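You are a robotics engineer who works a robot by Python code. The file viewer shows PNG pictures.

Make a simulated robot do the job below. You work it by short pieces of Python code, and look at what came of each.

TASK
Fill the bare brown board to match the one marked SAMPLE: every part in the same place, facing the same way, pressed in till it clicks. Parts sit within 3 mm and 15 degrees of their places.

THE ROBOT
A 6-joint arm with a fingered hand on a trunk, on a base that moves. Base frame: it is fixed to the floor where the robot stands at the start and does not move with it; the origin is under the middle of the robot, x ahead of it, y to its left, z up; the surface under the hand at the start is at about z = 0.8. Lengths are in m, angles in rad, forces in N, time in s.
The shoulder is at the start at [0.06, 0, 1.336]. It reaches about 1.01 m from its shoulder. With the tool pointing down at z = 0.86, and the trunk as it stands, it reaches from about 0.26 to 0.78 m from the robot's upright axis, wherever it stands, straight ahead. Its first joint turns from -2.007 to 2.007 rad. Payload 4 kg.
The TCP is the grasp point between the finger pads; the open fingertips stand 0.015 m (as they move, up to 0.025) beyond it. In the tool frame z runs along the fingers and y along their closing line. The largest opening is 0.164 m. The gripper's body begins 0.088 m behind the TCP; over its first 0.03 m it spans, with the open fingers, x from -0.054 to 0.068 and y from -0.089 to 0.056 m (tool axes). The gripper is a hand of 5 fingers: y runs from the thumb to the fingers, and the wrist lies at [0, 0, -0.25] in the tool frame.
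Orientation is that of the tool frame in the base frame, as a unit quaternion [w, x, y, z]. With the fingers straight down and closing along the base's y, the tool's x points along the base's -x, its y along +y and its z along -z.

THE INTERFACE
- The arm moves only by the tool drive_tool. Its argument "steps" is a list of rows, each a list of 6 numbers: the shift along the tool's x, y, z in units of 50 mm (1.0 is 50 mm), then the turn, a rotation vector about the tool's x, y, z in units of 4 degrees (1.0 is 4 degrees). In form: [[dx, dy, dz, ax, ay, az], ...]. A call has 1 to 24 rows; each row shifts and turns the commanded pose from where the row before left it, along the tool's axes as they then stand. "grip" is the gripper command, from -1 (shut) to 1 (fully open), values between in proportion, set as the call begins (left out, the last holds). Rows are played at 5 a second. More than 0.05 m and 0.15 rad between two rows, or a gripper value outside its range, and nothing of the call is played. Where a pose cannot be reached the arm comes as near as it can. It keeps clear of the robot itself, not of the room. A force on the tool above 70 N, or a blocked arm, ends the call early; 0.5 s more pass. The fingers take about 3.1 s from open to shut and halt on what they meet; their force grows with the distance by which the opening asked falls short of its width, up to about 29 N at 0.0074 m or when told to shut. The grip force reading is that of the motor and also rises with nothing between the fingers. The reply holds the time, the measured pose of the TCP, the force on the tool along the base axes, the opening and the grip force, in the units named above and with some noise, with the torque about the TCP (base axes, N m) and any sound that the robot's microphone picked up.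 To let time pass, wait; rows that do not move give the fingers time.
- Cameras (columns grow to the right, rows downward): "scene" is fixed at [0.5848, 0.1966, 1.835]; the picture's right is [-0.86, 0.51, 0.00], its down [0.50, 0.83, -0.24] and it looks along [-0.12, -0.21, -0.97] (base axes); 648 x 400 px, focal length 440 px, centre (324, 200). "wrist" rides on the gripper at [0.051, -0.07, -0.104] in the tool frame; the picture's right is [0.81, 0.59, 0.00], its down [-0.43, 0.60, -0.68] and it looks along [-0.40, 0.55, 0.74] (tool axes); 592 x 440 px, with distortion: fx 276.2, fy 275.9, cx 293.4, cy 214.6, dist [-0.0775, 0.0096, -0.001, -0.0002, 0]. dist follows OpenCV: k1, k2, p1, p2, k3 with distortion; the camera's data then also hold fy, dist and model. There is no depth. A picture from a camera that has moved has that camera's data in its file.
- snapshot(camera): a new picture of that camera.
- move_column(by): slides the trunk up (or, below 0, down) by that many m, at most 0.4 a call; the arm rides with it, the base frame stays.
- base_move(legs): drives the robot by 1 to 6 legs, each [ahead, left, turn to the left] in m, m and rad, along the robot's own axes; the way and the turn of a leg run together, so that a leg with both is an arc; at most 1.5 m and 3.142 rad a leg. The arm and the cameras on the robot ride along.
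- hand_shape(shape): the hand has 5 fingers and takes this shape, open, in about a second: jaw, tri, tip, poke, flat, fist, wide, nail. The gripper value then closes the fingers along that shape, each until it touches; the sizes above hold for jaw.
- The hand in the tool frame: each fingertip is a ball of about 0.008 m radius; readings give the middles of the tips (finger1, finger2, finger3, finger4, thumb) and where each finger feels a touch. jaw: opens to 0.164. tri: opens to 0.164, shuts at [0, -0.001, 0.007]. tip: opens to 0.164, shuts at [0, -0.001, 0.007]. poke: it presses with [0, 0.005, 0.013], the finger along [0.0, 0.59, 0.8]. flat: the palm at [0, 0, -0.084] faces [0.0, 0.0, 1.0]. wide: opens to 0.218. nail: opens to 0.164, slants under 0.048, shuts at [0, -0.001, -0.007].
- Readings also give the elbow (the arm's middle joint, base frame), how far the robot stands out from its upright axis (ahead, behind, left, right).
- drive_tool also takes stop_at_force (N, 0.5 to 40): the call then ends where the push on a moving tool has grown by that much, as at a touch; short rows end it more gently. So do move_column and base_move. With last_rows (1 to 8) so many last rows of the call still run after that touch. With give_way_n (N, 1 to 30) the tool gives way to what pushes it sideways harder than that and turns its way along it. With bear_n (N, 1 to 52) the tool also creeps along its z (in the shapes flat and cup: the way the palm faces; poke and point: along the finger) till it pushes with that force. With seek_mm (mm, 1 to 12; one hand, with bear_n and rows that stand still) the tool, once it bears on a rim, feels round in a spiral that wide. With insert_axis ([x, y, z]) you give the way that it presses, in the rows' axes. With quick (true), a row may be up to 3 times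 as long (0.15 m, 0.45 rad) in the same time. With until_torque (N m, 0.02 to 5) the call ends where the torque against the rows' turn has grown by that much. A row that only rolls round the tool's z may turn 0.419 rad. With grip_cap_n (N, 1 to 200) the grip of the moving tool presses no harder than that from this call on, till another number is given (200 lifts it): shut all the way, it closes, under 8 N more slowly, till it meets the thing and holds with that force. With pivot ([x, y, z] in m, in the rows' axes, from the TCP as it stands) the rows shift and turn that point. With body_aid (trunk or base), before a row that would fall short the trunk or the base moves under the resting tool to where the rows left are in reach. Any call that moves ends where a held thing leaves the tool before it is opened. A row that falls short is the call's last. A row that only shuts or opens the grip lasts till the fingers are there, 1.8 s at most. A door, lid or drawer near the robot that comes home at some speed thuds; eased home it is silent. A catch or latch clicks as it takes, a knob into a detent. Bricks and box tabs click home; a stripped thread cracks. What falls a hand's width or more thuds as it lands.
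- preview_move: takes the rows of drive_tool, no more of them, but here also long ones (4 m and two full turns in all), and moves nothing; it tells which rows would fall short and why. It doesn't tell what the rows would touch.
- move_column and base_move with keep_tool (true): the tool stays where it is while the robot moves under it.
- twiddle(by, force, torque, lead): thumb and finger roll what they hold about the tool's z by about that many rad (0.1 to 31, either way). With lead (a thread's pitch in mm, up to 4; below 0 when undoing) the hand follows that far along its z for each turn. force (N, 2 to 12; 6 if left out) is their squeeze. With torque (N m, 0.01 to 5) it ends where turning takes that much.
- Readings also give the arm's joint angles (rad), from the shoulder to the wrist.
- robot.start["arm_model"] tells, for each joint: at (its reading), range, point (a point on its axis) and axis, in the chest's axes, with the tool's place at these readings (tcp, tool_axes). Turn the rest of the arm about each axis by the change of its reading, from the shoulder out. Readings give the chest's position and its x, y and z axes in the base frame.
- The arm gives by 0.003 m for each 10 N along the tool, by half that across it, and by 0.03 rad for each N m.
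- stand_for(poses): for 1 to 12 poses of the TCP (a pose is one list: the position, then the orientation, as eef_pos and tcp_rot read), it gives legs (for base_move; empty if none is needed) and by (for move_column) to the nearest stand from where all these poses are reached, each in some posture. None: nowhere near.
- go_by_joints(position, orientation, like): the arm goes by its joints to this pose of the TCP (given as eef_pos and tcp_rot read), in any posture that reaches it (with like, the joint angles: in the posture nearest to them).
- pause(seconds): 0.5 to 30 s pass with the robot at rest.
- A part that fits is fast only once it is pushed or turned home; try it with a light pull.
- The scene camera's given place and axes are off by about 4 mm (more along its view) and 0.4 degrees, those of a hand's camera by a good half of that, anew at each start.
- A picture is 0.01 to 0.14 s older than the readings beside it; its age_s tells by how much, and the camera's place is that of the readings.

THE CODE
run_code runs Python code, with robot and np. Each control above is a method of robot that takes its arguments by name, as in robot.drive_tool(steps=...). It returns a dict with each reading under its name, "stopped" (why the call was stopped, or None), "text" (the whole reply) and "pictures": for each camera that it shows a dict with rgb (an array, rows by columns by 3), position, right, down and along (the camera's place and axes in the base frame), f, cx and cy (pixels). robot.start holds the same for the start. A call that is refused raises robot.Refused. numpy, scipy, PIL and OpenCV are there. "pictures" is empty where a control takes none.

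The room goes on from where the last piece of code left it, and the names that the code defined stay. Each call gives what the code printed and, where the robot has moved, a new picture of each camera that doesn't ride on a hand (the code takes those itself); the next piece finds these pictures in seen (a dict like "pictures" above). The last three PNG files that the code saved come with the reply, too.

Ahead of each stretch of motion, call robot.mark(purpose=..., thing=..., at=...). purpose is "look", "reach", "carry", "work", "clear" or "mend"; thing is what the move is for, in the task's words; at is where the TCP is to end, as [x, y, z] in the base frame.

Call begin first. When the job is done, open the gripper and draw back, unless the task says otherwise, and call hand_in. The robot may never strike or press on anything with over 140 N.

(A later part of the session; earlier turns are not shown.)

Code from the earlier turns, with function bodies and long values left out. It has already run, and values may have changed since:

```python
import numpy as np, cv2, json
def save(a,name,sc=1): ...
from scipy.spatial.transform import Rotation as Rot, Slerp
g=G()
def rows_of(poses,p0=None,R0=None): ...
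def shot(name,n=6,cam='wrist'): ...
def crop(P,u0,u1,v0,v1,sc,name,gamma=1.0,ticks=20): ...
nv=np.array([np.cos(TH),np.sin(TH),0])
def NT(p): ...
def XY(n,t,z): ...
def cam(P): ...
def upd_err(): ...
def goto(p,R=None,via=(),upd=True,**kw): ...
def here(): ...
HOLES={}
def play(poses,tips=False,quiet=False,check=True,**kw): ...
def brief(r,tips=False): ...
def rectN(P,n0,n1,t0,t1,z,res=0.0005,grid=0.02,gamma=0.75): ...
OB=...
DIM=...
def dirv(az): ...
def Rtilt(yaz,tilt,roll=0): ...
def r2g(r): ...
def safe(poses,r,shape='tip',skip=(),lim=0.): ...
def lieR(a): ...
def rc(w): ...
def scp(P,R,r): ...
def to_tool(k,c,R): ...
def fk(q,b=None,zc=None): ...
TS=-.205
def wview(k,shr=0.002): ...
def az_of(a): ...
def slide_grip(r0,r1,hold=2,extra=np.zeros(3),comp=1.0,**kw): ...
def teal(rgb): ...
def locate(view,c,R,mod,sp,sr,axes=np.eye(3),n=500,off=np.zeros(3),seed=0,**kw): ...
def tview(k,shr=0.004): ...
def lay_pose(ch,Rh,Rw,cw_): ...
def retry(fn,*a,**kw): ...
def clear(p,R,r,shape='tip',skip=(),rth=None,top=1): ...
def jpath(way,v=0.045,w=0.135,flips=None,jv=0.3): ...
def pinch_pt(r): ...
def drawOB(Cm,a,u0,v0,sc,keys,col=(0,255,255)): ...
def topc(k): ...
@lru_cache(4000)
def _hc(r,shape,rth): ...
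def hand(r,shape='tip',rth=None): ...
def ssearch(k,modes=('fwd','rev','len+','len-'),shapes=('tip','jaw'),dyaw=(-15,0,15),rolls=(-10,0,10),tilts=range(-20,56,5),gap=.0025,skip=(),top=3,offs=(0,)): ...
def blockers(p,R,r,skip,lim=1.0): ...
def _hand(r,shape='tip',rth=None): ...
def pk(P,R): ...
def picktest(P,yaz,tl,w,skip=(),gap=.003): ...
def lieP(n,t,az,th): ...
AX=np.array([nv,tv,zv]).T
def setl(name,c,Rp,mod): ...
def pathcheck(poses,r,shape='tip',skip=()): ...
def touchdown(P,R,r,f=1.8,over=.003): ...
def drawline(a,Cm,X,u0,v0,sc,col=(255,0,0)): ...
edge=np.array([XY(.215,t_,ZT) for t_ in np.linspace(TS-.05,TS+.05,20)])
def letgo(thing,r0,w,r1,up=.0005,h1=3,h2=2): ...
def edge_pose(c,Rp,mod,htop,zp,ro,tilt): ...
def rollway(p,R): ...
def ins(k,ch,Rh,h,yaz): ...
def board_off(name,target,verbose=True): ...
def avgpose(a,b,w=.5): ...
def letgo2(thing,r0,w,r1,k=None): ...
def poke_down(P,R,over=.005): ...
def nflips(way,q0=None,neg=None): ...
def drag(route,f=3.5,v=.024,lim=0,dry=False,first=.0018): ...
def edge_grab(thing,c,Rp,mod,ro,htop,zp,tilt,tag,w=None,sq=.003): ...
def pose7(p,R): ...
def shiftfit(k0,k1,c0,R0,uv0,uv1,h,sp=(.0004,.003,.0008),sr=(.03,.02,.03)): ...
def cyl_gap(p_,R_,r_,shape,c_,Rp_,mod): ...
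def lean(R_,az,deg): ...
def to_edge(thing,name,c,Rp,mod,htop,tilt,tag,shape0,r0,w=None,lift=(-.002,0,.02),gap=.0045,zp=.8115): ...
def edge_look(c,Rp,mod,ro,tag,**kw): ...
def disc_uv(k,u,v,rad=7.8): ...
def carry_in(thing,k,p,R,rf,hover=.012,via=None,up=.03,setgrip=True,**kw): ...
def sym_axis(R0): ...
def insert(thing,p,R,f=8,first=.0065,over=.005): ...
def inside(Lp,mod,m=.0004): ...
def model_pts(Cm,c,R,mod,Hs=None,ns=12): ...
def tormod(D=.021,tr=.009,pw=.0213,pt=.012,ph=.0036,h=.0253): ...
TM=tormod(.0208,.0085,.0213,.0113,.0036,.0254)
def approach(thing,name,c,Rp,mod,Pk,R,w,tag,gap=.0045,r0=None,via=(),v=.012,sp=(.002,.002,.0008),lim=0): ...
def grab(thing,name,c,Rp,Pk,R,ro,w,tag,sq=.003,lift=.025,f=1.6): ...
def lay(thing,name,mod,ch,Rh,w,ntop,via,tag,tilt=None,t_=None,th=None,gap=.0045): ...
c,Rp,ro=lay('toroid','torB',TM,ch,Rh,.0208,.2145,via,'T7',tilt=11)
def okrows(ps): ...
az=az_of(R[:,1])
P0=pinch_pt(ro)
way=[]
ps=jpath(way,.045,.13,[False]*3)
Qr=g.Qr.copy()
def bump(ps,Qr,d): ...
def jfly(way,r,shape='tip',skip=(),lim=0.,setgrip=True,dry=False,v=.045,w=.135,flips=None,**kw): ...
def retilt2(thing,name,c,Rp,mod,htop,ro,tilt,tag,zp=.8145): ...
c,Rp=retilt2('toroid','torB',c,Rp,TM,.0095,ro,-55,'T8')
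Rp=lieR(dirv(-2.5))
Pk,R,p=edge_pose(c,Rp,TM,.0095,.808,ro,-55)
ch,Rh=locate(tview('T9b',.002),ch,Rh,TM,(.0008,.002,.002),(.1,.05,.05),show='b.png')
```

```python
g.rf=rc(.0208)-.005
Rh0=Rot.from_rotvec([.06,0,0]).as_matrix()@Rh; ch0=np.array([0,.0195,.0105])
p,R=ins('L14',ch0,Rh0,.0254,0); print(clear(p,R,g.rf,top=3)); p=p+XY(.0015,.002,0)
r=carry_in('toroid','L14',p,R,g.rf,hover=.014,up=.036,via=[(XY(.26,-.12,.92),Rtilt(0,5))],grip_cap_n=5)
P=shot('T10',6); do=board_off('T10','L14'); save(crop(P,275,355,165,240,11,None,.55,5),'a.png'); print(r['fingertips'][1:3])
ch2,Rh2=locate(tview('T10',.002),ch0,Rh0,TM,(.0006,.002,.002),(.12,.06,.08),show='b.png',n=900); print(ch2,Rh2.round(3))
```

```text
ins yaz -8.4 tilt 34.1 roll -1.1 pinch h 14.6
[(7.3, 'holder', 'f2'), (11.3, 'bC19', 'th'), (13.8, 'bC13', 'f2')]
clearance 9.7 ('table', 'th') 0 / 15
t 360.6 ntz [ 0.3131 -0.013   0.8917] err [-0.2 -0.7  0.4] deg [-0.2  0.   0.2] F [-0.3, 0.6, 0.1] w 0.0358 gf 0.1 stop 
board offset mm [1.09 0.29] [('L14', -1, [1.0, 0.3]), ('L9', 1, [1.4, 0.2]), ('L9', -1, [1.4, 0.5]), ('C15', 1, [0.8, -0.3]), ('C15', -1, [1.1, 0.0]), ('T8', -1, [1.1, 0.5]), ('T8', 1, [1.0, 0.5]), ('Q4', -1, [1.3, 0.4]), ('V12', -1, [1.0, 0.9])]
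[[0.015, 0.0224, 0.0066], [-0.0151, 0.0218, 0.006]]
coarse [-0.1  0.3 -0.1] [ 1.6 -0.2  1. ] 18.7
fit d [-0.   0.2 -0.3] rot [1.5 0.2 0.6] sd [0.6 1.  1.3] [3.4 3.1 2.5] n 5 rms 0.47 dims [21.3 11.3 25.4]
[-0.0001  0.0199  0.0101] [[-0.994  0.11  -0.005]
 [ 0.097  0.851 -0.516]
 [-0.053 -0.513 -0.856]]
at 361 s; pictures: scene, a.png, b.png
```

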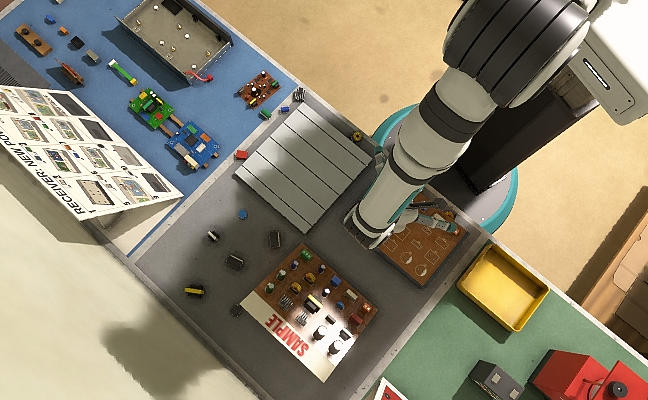

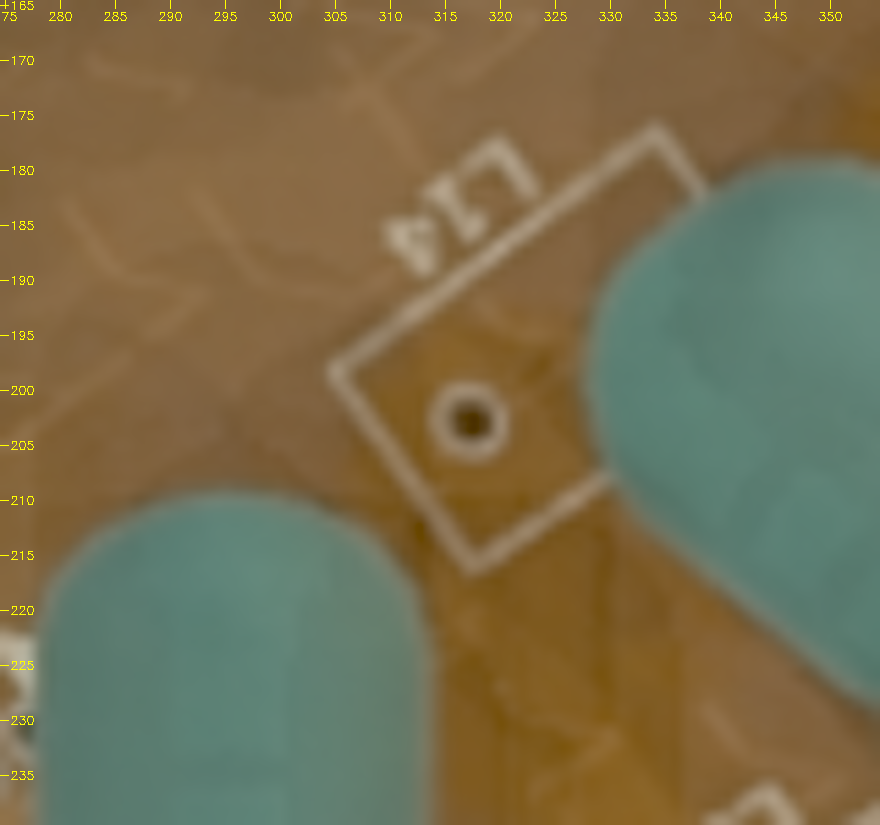

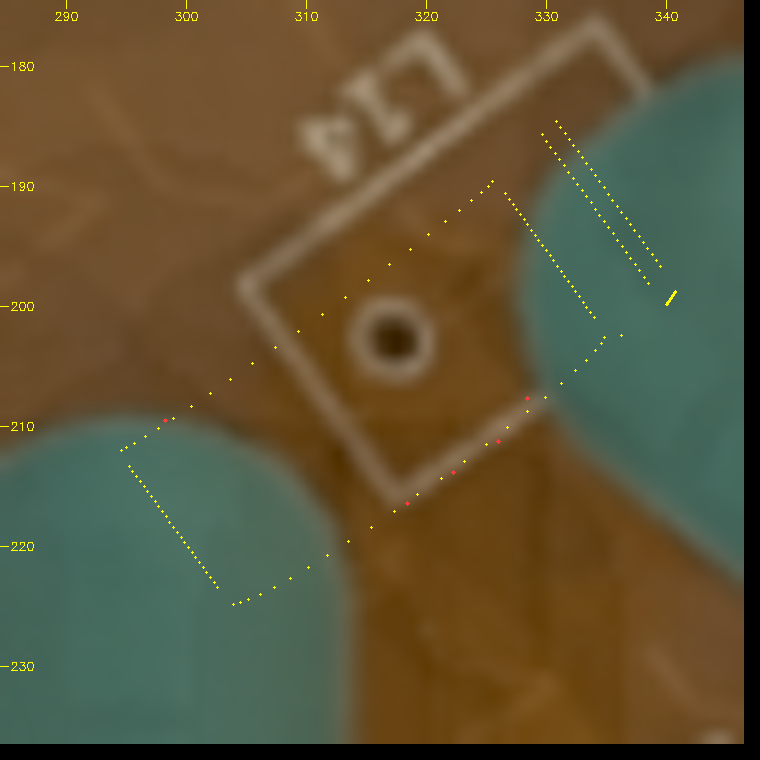

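```python
S=shot('S3',8,'scene'); save(rectN(cam('S3'),.20,.28,-.25,-.16,.808,res=.00012,grid=.01),'a.png')
c9,R9=to_tool('T9a',c,Rp); c9,R9=locate(tview('T9a',.002),c9,R9,TM,(.0008,.002,.002),(.05,.04,.04),show='b.png')
for k_,cc,RR in(('T9a',c9,R9),('T9b',ch,Rh)):
    f=np.array(g.pics[k_]['r']['fingertips'])[1:3]; print(k_,(((f-cc)@RR)*1e3).round(1),g.pics[k_]['r']['fingertips'][4])
```

```text
coarse [ 0.1 -0.  -0.2] [-2.6 -0.2 -1.1] 28.3
fit d [ 0.4 -0.3 -0.6] rot [-1.1 -1.   0.1] sd [0.3 0.6 0.8] [0.4 1.5 1.1] n 44 rms 0.34 dims [21.3 11.3 25.4]
T9a [[-17.7   6.6   2.9]
 [ 17.3   2.9   4. ]] [0.0004, -0.0204, 0.0016]
T9b [[-14.8   7.3  -1.8]
 [ 19.8   5.6  -1.5]] [0.0002, -0.0278, 0.0068]
at 361 s; pictures: a.png, b.png
```

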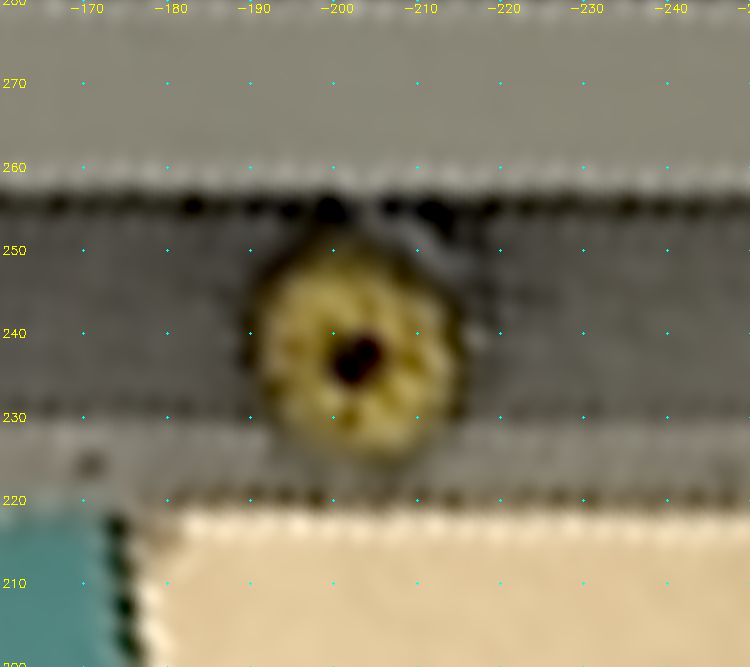

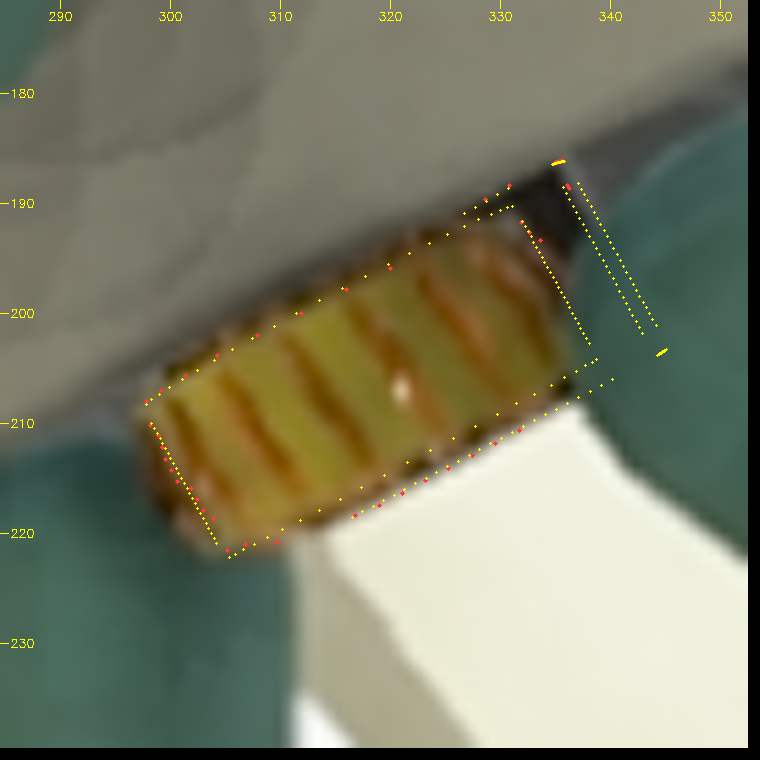

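```python
a_=dirv(-35); c=XY(.2375,-.2027,.8056)+a_*.0022; Rp=lieR(a_); setl('torB',c,Rp,TM)
Pk=XY(.2385,-.2025,.8098)
for yz in(-35,-28,-22):
    print(yz,[(tl,clear(scp(Pk,Rtilt(yz,tl),.038),Rtilt(yz,tl),.038,skip=('ltorB','table'))) for tl in(-10,-5,0)])
R=Rtilt(-27,-5)
robot.mark(purpose='mend',thing='toroid',at=list(scp(Pk,R,.038)))
_m=robot.mark
via=[(here()+[0,0,.025],g.R),(XY(.26,-.13,.905),Rtilt(-15,8))]
ro=rc(.0208+.008); p=scp(Pk,R,ro); way=via+[(p+[0,0,.03],R),(p+[0,0,.012],R)]
r=jfly(way,ro,flips=nflips(way),skip=('ltorB',),w=.145)
P=shot('T11',6); c,Rp=locate(wview('T11'),c,Rp,TM,(.002,.002,.0008),(.005,.005,.12),axes=AX,show='b.png'); print(NT(c),az_of(-Rp[:,2]),NT(pinch_pt(ro)))
save(crop(P,230,410,130,290,5,None,.7,10),'a.png')
```

```text
-35 [(-10, (-5.0, 'lgrF', 'f1')), (-5, (-2.9, 'lgrF', 'f1')), (0, (-3.2, 'plate', 'f2'))]
-28 [(-10, (-0.3, 'plate', 'f2')), (-5, (-0.7, 'plate', 'f2')), (0, (-1.2, 'plate', 'f2'))]
-22 [(-10, (1.8, 'plate', 'f2')), (-5, (1.3, 'plate', 'f2')), (0, (0.8, 'plate', 'f2'))]
clearance 4.2 ('plate', 'f2') 7 / 8
t 363.7 ntz [ 0.2118 -0.1868  0.8277] err [0.7 1.8 1.6] deg [-0.  -0.1  0.4] F [0.4, -0.9, 0.2] w 0.0593 gf 0.1 stop 
coarse [ 0.4 -0.3 -0.1] [ 0.  -0.1  2.3] 25.5
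fit d [ 0.3 -0.  -0.5] rot [-2.4 -0.1 -0.8] sd [0.3 0.4 0.5] [0.7 0.3 0.4] n 136 rms 0.53 dims [21.3 11.3 25.4]
[ 0.2399 -0.2043  0.8049] -33.47600015956865 [ 0.2397 -0.201   0.8234]
at 364 s; pictures: scene, b.png, a.png
```

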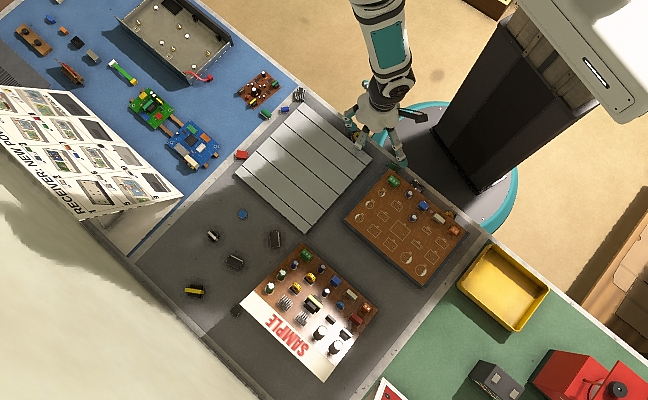

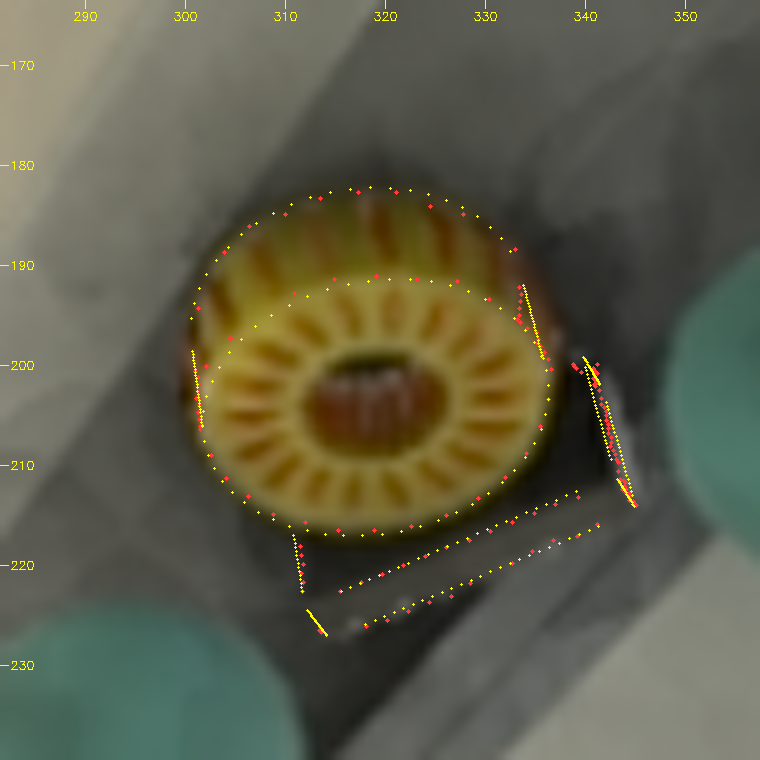

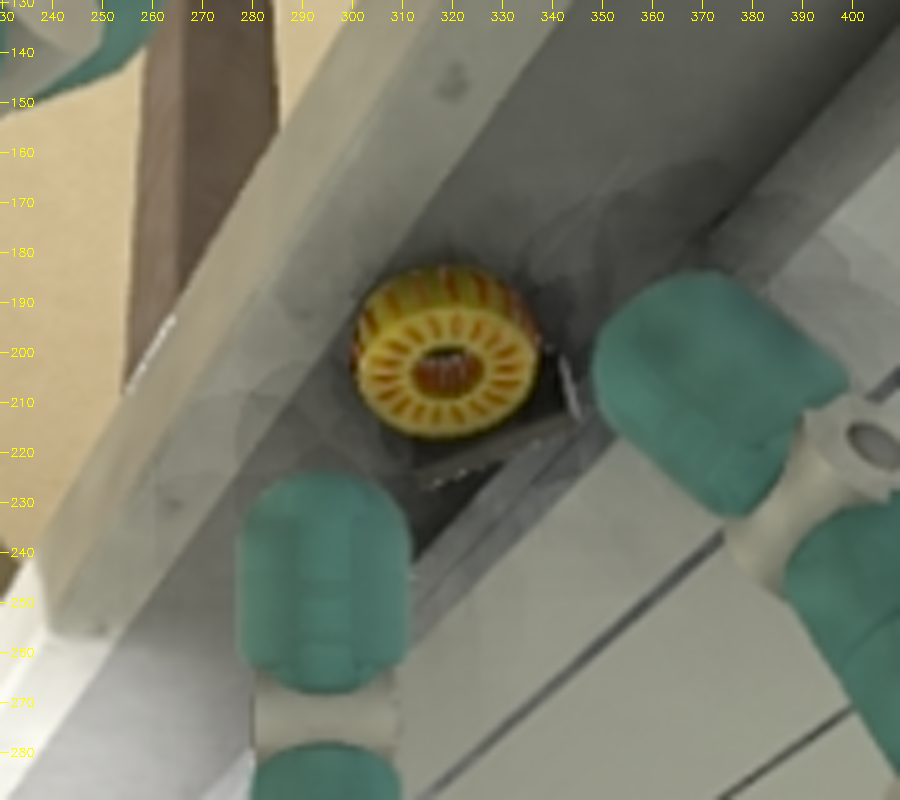

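```python
def grab(thing,name,c,Rp,Pk,R,ro,w,tag,sq=.003,lift=(0,0,.025),f=1.5,cap=2.5,purpose='carry',zs=.003):
    r1=rc(w)+.0012; g.rl=rc(w)-sq
    r=goto(scp(Pk+[0,0,zs],R,ro),R,v=.004)
    r=slide_grip(ro,r1,hold=1,extra=Pk+[0,0,zs]-pinch_pt(ro),grip_cap_n=cap)
    if np.linalg.norm(r['wrist_force'])<2.5: upd_err()
    r=goto(scp(Pk-[0,0,.003],R,r1),R,v=.002,stop_at_force=f,upd=False); g.R=R
    if not r['stopped']: upd_err()
    print('pinch pt',NT(pinch_pt(r1)),'want',NT(Pk))
    r=slide_grip(r1,g.rl,hold=2,extra=np.array([0,0,.0003]))
    P=shot(tag+'a',4); a=crop(P,260,400,150,270,5,None,.7,10); OB.pop('l'+name,None)
    if lift is not None:
        robot.mark(purpose=purpose,thing=thing,at=list(here()+XY(*lift)))
        r=retry(goto,here()+XY(*lift),v=.01)
        P2=shot(tag+'b',6); a=np.hstack([a,crop(P2,260,400,150,270,5,None,.7,10)])
    save(a,'a.png'); print(r['fingertips'][1:3],r['fingertips'][4])
    return to_tool(tag+'a',c,Rp)
def grip_report(k,ch,Rh):
    f=np.array(g.pics[k]['r']['fingertips'])[1:3]; print('balls in part frame (mm)',(((f-ch)@Rh)*1e3).round(1).tolist())
R=Rtilt(-28,-5); Pk=np.r_[(c+Rp[:,2]*.005)[:2],.8095]
ch,Rh=grab('toroid','torB',c,Rp,Pk,R,ro,.0213,'T12',lift=None)
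ch,Rh=locate(tview('T12a',.002),ch,Rh,TM,(.001,.002,.001),(.05,.05,.08),show='b.png'); grip_report('T12a',ch,Rh)
```

```text
t 365.1 ntz [ 0.206  -0.1868  0.8147] err [-2.  -0.6 -2.1] deg [0.  0.  0.3] F [0.0, 0.4, -0.3] w 0.0593 gf 0.1 stop 
t 366.0 ntz [ 0.2129 -0.1873  0.8174] err [0.6 1.8 0.2] deg [0.  0.  0.3] F [0.0, 0.7, 0.3] w 0.05 gf 0.1 stop 
t 367.5 ntz [ 0.2115 -0.1891  0.8139] err [-0.8 -2.2 -3.5] deg [0.  0.  0.3] F [0.1, 0.2, -0.6] w 0.0496 gf 0.1 stop stopped in row 5: the force on the tool changed by as much a
pinch pt [ 0.2355 -0.2019  0.8092] want [ 0.2357 -0.2015  0.8095]
t 368.5 ntz [ 0.2148 -0.1913  0.8145] err [ 0.5 -0.5  0. ] deg [0.  0.  0.3] F [-1.2, 0.8, 1.5] w 0.0466 gf 2.0 stop 
    mean force: [-0.09, 0.09, 0.54]
    touch: [[0.1095, -0.0326, -0.0021], [0.0112, 0.0248, 0.0058], [-0.0117, 0.0233, 0.0059], -, -]
[[0.0191, 0.0252, 0.005], [-0.0176, 0.0246, 0.0061]] [0.0001, -0.0292, 0.0057]
coarse [-1.  -0.8 -0.2] [-1.3 -1.5  4.3] 24.5
fit d [-0.3  1.2  1.5] rot [-0.2 -0.6 -1. ] sd [0.4 0.6 0.8] [0.9 1.3 1.7] n 64 rms 0.46 dims [21.3 11.3 25.4]
balls in part frame (mm) [[-18.9, 9.6, 6.0], [17.2, 5.8, 0.7]]
at 369 s; pictures: scene, a.png, b.png
```

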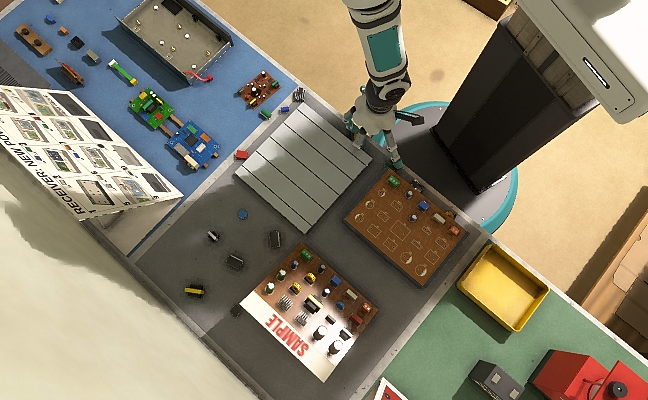

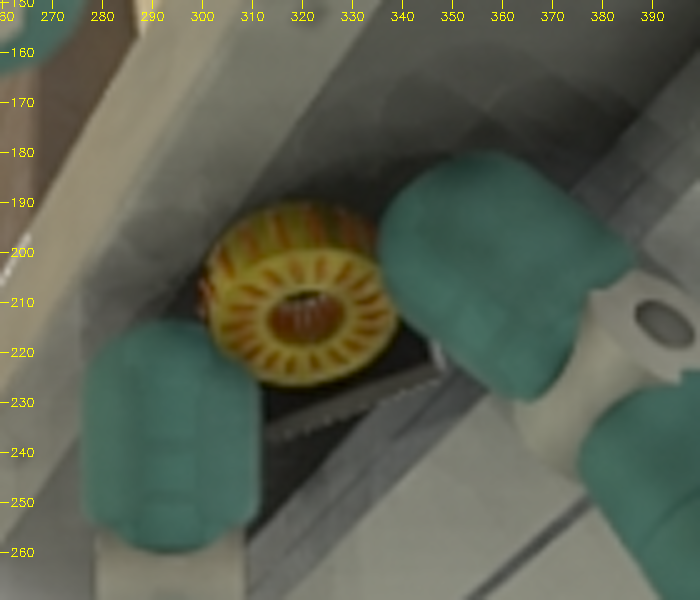

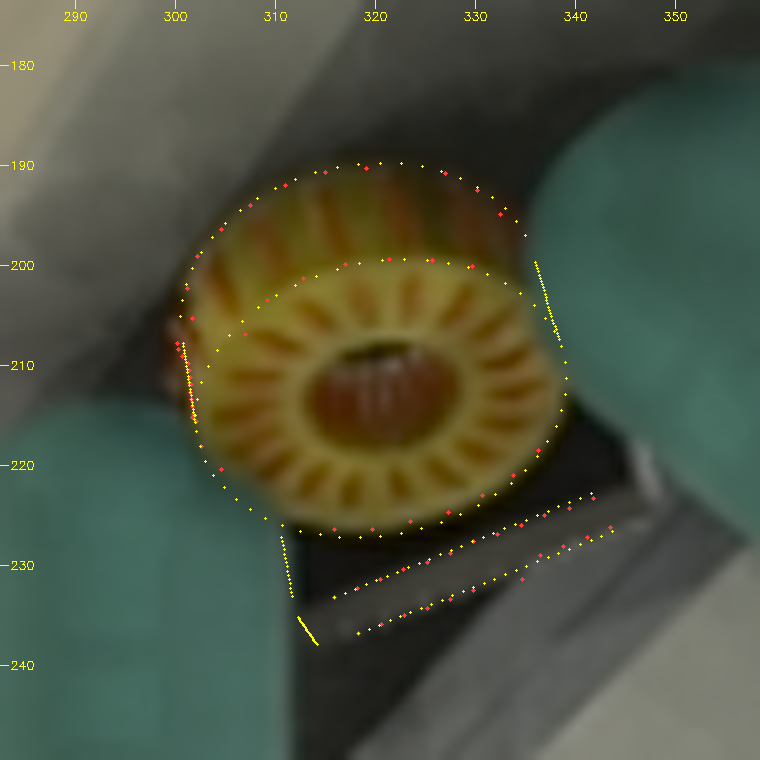

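```python
r=robot.pause(seconds=.7); g.last=r; brief(r,True)
P=shot('T13',4); ch,Rh=locate(tview('T13',.002),ch,Rh,TM,(.001,.002,.001),(.05,.05,.05),show='b.png'); grip_report('T13',ch,Rh)
S=shot('S4',6,'scene'); save(np.hstack([rectN(cam(k_),.20,.28,-.13,-.05,.812,res=.00015,grid=.01) for k_ in('S3','S4')]),'a.png')
```

```text
t 369.8 ntz [ 0.2148 -0.1913  0.8147] err [ 0.5 -0.5  0.2] deg [0.2 0.2 0.4] F [-0.4, 0.6, 1.3] w 0.0448 gf 2.5 stop 
    mean force: [-0.1, 0.49, 1.31]
    touch: [[0.1097, -0.0306, -0.0009], [0.0104, 0.024, 0.0055], [-0.0112, 0.0224, 0.007], -, -]
    tips [[0.108, -0.035, -0.006], [0.018, 0.0234, 0.0069], [-0.0178, 0.023, 0.0057], [-0.107, -0.0351, -0.0059], [-0.0007, -0.028, 0.007]] q [0.347, 1.325, 0.0, 2.066, -0.059, -0.335, -0.12]
coarse [-0.3 -0.1  0.2] [-0.8 -0.8  3. ] 25.8
fit d [-0.5  0.2  0.2] rot [ 0.7 -1.6  1.1] sd [0.3 0.5 0.6] [0.9 1.2 0.8] n 60 rms 0.5 dims [21.3 11.3 25.4]
balls in part frame (mm) [[-17.5, 8.8, 9.0], [17.4, 5.9, 1.1]]
at 370 s; pictures: scene, b.png, a.png
```

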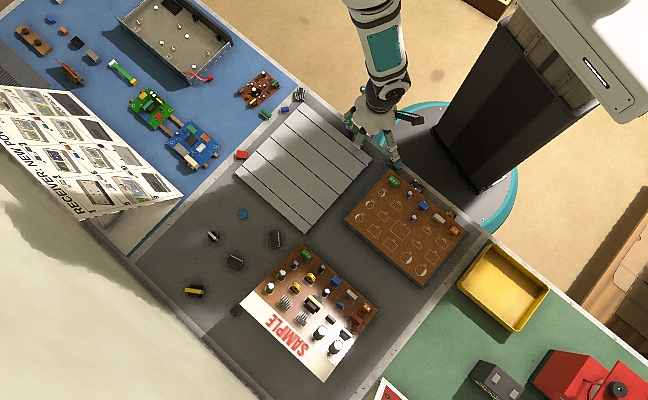

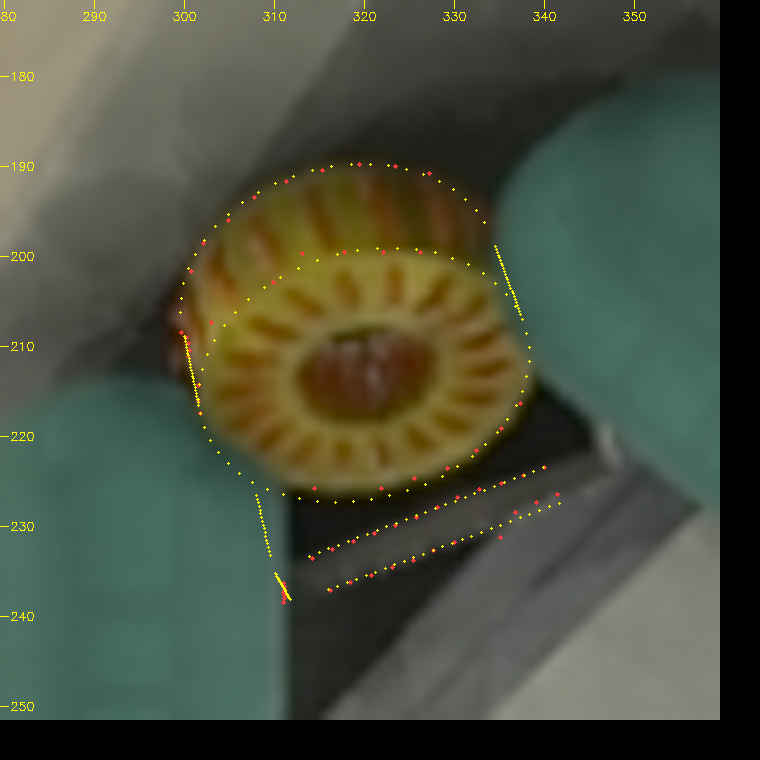

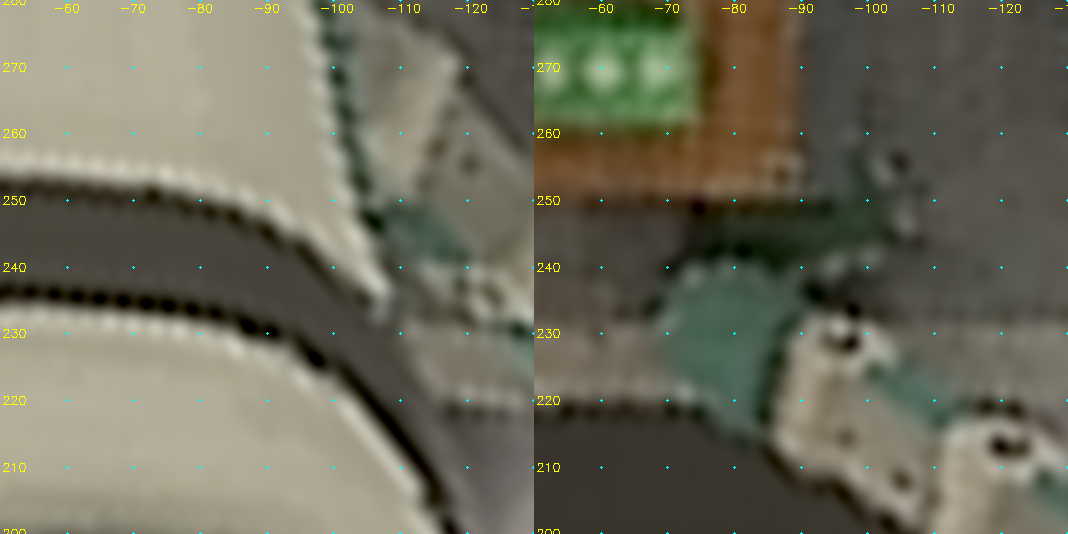

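```python
upd_err(); pl,Rl=lay_pose(ch,Rh,lieR(nv),XY(.2272,TS,.8056)); yz=az_of(Rl[:,1]); print(yz)
Rl=Rtilt(yz,-5); pl=np.r_[(XY(.2272,TS,0)-Rl@ch)[:2],here()[2]+.001]
robot.mark(purpose='mend',thing='toroid',at=list(pl))
r=retry(goto,pl,Rl,v=.005,w=.1,hold=1)
ro=rc(.0213+.009); r=letgo('toroid',g.rl,.0213,ro,up=.001,h1=2,h2=1); upd_err()
P=shot('T14',6); c,Rp=lieP(.2272,TS,0,.0113)
c,Rp=locate(wview('T14'),c,Rp,TM,(.003,.003,.0008),(.005,.005,.12),axes=AX,show='b.png'); print(NT(c),az_of(-Rp[:,2])); setl('torB',c,Rp,TM)
a=crop(P,260,440,150,290,5,None,.7,10); drawline(a,cam('T14'),edge,260,150,5); save(a,'a.png')
```

```text
13.142795608886093
t 371.9 ntz [ 0.199  -0.2092  0.8165] err [0.2 0.5 0.8] deg [-0.2 -0.1  0. ] F [0.0, -0.7, 0.5] w 0.0448 gf 2.7 stop 
    touch: [-, [0.0104, 0.0246, 0.0062], [-0.011, 0.0218, 0.0056], -, -]
t 372.9 ntz [ 0.1956 -0.2105  0.816 ] err [ 1.1  0.1 -1.1] deg [-0.2  0.2 -0.1] F [-0.4, -0.8, -0.2] w 0.0503 gf 0.1 stop 
    mean force: [-0.1, -0.34, -0.19]
t 373.6 ntz [ 0.1906 -0.2123  0.8156] err [ 0.4 -1.1 -1.1] deg [-0.2  0.1  0.2] F [0.3, -0.1, 0.2] w 0.0621 gf 0.0 stop 
x of f2,f3 [ 23.1 -22.9] free
coarse [-3.7  0.5 -0.3] [-0.2  0.   4. ] 26.0
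fit d [-0.   0.2 -0.4] rot [-0.2 -0.2 -0.8] sd [0.4 0.1 0.4] [0.4 0.3 0.5] n 121 rms 0.55 dims [21.3 11.3 25.4]
[ 0.2235 -0.2043  0.805 ] 3.2779020174293847
at 374 s; pictures: scene, b.png, a.png
```

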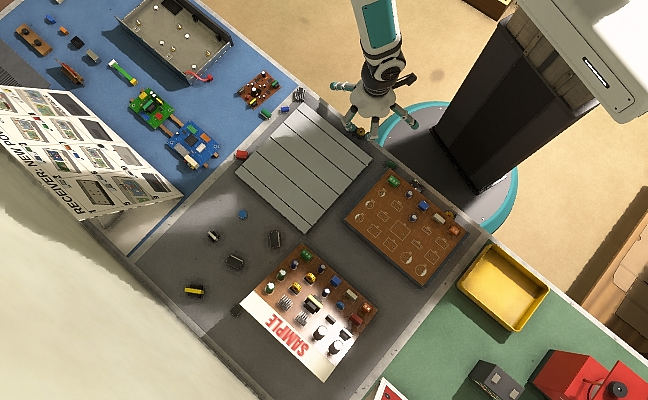

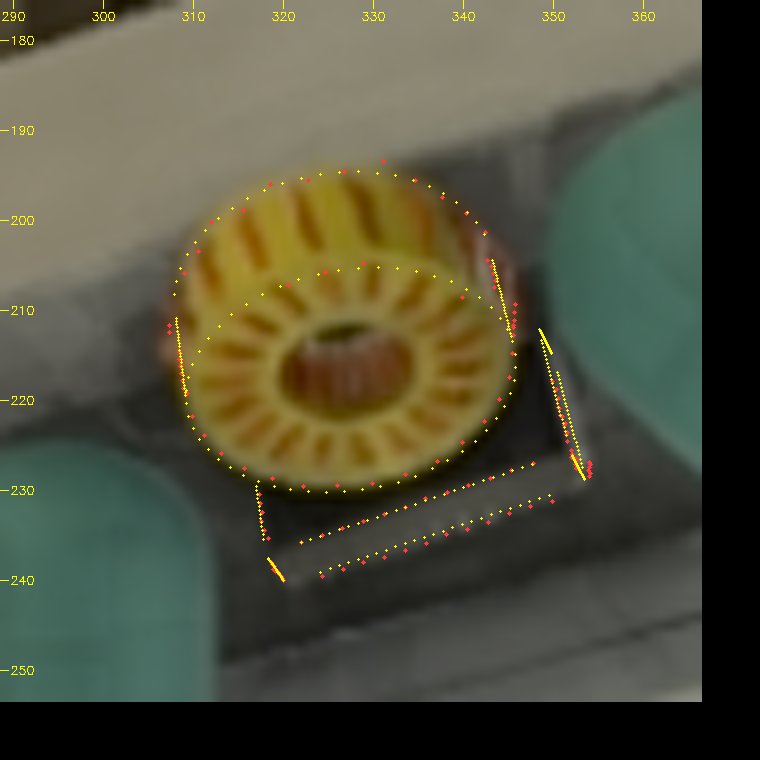

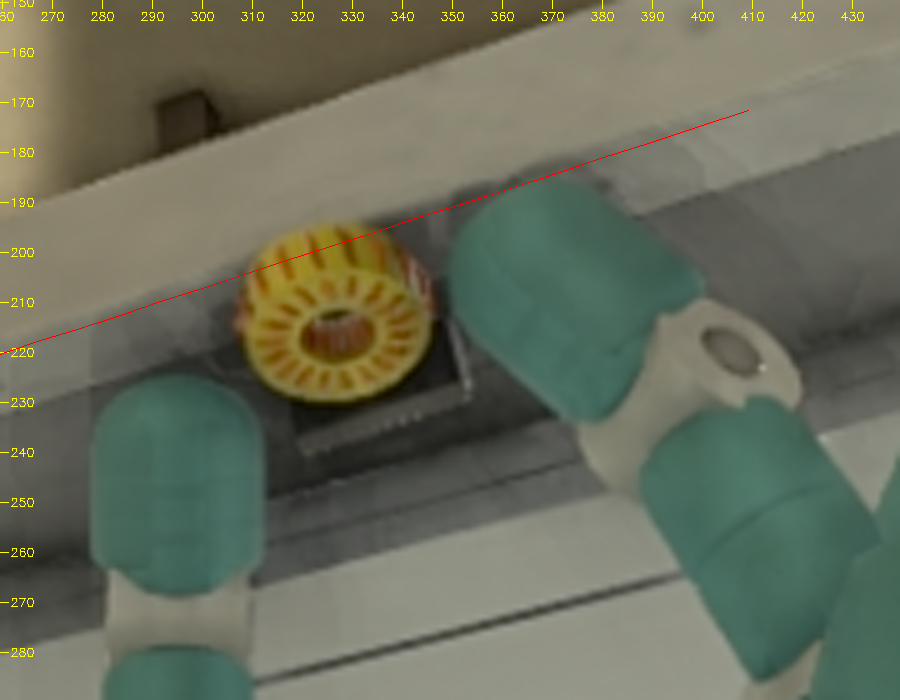

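```python
import inspect
S=robot.snapshot(camera='scene')['pictures']['scene']
from PIL import Image
Image.fromarray(S['rgb']).resize((1296,800),Image.LANCZOS).save('a.png')
W=robot.snapshot(camera='wrist')['pictures']['wrist']
Image.fromarray(W['rgb']).resize((1184,880),Image.LANCZOS).save('b.png')
print(NT(c),az_of(-Rp[:,2]),ro,TM, NT(here()), g.last['joint angles'])
print(OB.keys()); print(HOLES); print(DIM)
```

```text
[ 0.2235 -0.2043  0.805 ] 3.2779020174293847 0.03937074829931973 ('multi', [0.0213, 0.0113, 0.0254], [(('cyly', [0.0208, 0.0085, 0.0208]), (0, 0, 0.0023)), (('box', [0.0213, 0.0113, 0.0036]), (0, 0, -0.0109))]) [ 0.1906 -0.2123  0.8156] [0.492, 1.321, 0.0, 2.061, -0.251, -0.295, -0.789]
dict_keys(['table', 'plate', 'holder', 'pcb1', 'pcb1p', 'pcb1c', 'pcb2', 'card', 'wall', 'bin', 'sample', 'stand', 'stand2', 'sJ20', 'sC19', 'sK18', 'sF17', 'sJ16', 'sC15', 'sL14', 'sC13', 'sV12', 'sC11', 'sC10', 'sL9', 'sT8', 'sD7', 'sL6', 'sC5', 'sQ4', 'sQ3', 'sC2', 'sC1', 'bJ20', 'lred', 'lhsR', 'lblR', 'lgrR', 'ldisc', 'lbk1', 'lbk2', 'lrect', 'lgrF', 'lhsF', 'ltorF', 'ltrS', 'ltrB', 'pcb2c', 'bC19', 'bK18', 'gbox', 'card2', 'redbox', 'bF17', 'bJ16', 'bC13', 'card2b', 'ltorB'])
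{'J20': (np.float64(0.28423423160069083), np.float64(-0.05779635647537327), np.float64(0.015146571362980463)), 'C19': (np.float64(0.2844477616393906), np.float64(-0.012171045631806836), np.float64(0.005366165932585314)), 'K18': (np.float64(0.284473720018355), np.float64(0.02941703676657223), np.float64(0.011732653732102107)), 'C15': (np.float64(0.3218437395147422), np.float64(-0.06196005449619457), np.float64(0.005389913628725866)), 'L14': (np.float64(0.3220950592590314), np.float64(-0.01620641098907205), np.float64(0.013804459321617252)), 'C13': (np.float64(0.3222263266977572), np.float64(0.0292898374039491), np.float64(0.005638031021810465)), 'V12': (np.float64(0.3221889504383315), np.float64(0.07066775643181977), np.float64(0.007402534652928519)), 'C10': (np.float64(0.36159169178868444), np.float64(-0.06500076451143015), np.float64(0.007362341876044093)), 'L9': (np.float64(0.3614441595580007), np.float64(-0.024329949562720596), np.float64(0.014121237832104092)), 'T8': (np.float64(0.36190291858118995), np.float64(0.0253105848392655), np.float64(0.02372161011364003)), 'D7': (np.float64(0.36232863399945037), np.float64(0.07409750662322628), np.float64(0.014692573090285307)), 'L6': (np.float64(0.36199003369091554), np.float64(0.1165451434811481), np.float64(0.013292846798124147)), 'C5': (np.float64(0.4012928023975788), np.float64(-0.06300946820072471), np.float64(0.00755719904174279)), 'Q4': (np.float64(0.4014355776993564), np.float64(-0.01855159698812072), np.float64(0.017854192379477517)), 'Q3': (np.float64(0.40173385591489486), np.float64(0.029183953422459115), np.float64(0.018430318253153888)), 'C2': (np.float64(0.40153330418063415), np.float64(0.07414276525875975), np.float64(0.009567578150926681)), 'C1': (0.4018, 0.116, 0.01), 'F17': (0.2847, 0.0751, 0.0223), 'J16':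 (0.2848, 0.1174, 0.0076), 'C11': (0.3224, 0.1146, 0.02)}
{'J20': (24, 12, 17), 'C19': (12.5, 12.5, 20), 'K18': (18.7, 14.5, 15.2), 'F17': (25.5, 9.5, 13.8), 'J16': (16.6, 12.6, 15.5), 'C15': (12.5, 12.5, 20), 'L14': (21.3, 11.3, 25.4), 'C13': (12.5, 12.5, 20), 'V12': (18, 6, 20), 'C11': (26, 11, 17), 'C10': (16, 16, 25), 'L9': (21.3, 11.3, 25.4), 'T8': (36, 27, 32), 'D7': (22, 5.5, 18), 'L6': (25, 19, 23), 'C5': (16, 16, 25), 'Q4': (24, 16.5, 30), 'Q3': (24, 16.5, 30), 'C2': (22, 22, 35), 'C1': (22, 22, 35)}
at 374 s; pictures: a.png, b.png
```

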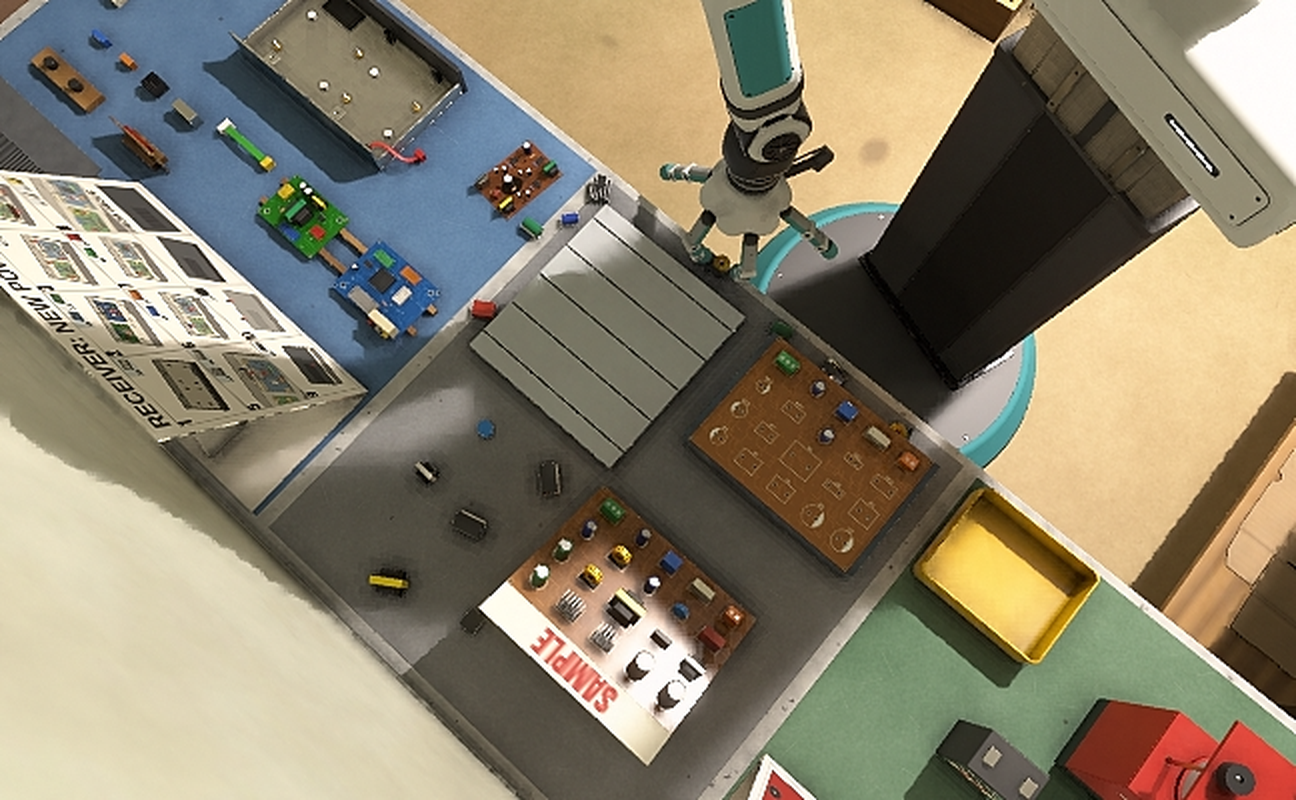

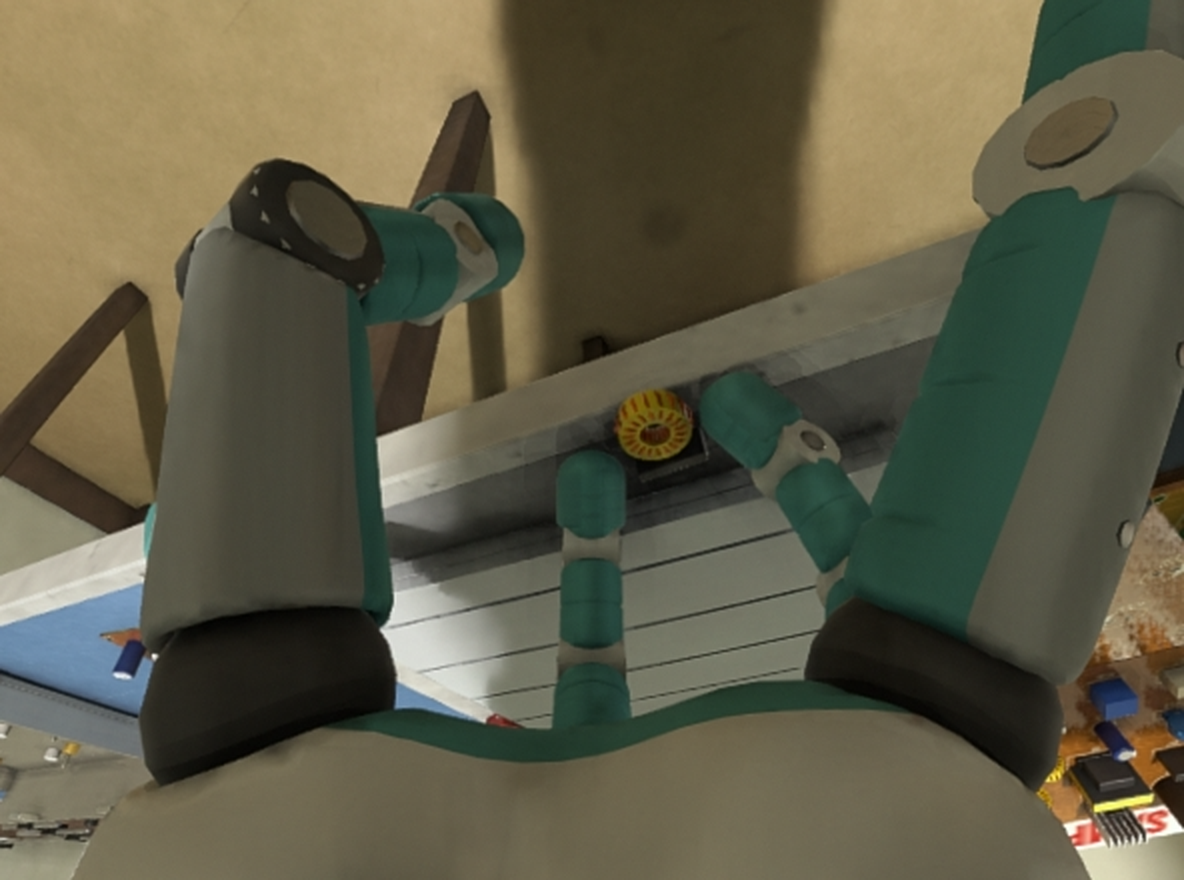

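```python
c,Rp=retilt2('toroid','torB',c,Rp,TM,.0085,ro,-55,'T30')
```

```text
clearance 4.9 ('table', 'f2') 0 / 9
t 376.5 ntz [ 0.1958 -0.206   0.7916] err [ 0.5  0.  -0.8] deg [-0.1  0.   0.1] F [0.5, -0.8, 0.2] w 0.0625 gf 0.1 stop 
[1.136, 1.735, 0.0, 1.82, -1.243, -1.04, -0.485]
coarse [-0.2  0.5 -0.5] [-0.1 -0.  -0. ] 29.1
fit d [-0.2  0.6 -0. ] rot [ 0.2 -0.  -4.4] sd [0.8 0.2 0.1] [0.3 0.3 0.8] n 67 rms 0.56 dims [21.3 11.3 25.4]
[ 0.223  -0.2032  0.8044] -1.133991911877113 [ 0.2198 -0.2046  0.8137] [[0.0231, 0.0321, 0.0072], [-0.0229, 0.0322, 0.0062]]
at 377 s; pictures: scene, b.png, a.png
```

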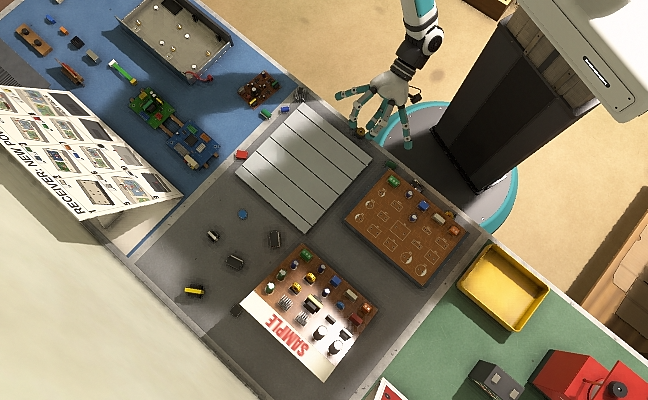

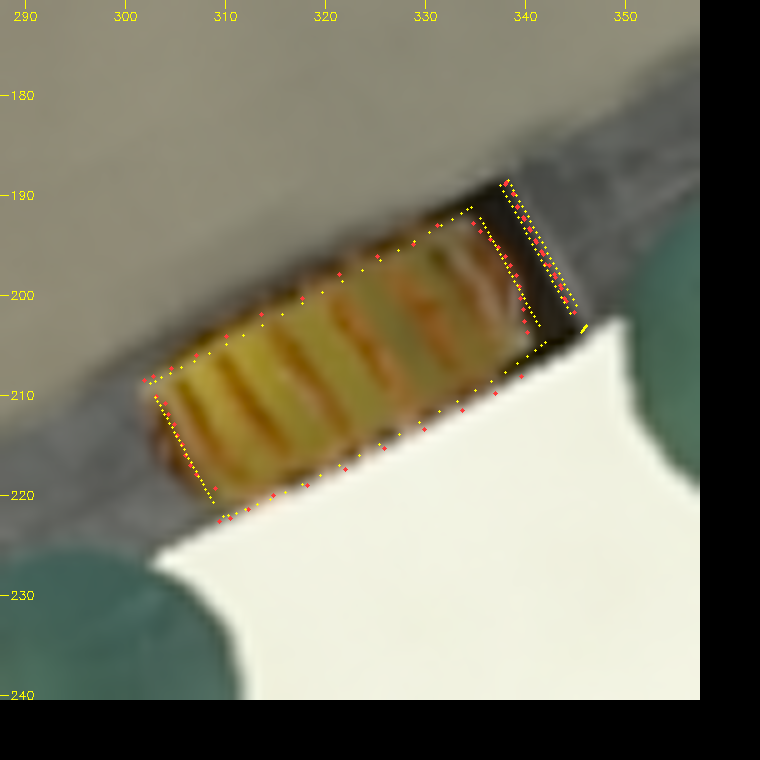

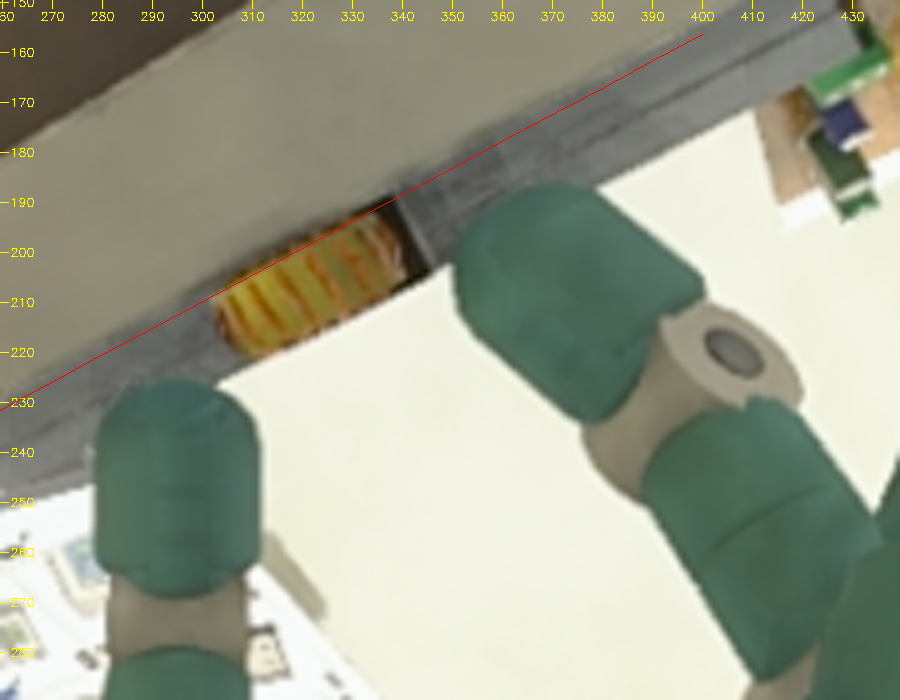

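```python
c=XY(.2232,-.2037,.8056); Rp=lieR(dirv(1.0)); w=.0213
Pk,R,p=edge_pose(c,Rp,TM,.009,.8086,ro,-55)
robot.mark(purpose='reach',thing='toroid',at=list(p))
ch,Rh=grab('toroid','torB',c,Rp,Pk,R,ro,w,'T31',lift=None)
grip_report('T31a',ch,Rh)
```

```text
t 377.4 ntz [ 0.1949 -0.2057  0.7895] err [-0.1 -1.7 -0. ] deg [-0.1 -0.3  0. ] F [-0.3, -0.1, -0.5] w 0.0625 gf 0.0 stop 
t 378.5 ntz [ 0.1989 -0.2011  0.7949] err [-0.5  3.   1.1] deg [-0.1 -0.3  0. ] F [0.1, -0.4, 1.1] w 0.0512 gf 0.0 stop 
t 380.0 ntz [ 0.1992 -0.2036  0.7903] err [ 1.  -2.3 -4.6] deg [-0.1 -0.3  0. ] F [-0.6, -0.2, 1.1] w 0.048 gf 0.0 stop stopped in row 5: the force on the tool changed by as much a
    touch: [-, [0.0226, 0.023, 0.0164], -, -, -]
pinch pt [ 0.2202 -0.2033  0.8081] want [ 0.2195 -0.2038  0.8086]
t 381.1 ntz [ 0.201  -0.2028  0.7933] err [-0.3  0.8 -0.1] deg [-0.1 -0.3  0. ] F [0.2, -1.0, 0.1] w 0.0442 gf 2.8 stop 
    mean force: [-0.06, -0.1, -0.1]
    touch: [-, [0.0107, 0.0232, 0.0058], [-0.0117, 0.0232, 0.0073], -, -]
[[0.0177, 0.0235, 0.0059], [-0.0179, 0.0235, 0.0066]] [-0.0009, -0.0278, 0.0061]
balls in part frame (mm) [[-19.1, 3.6, 3.9], [16.5, 3.3, 3.3]]
at 381 s; pictures: scene, a.png
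```

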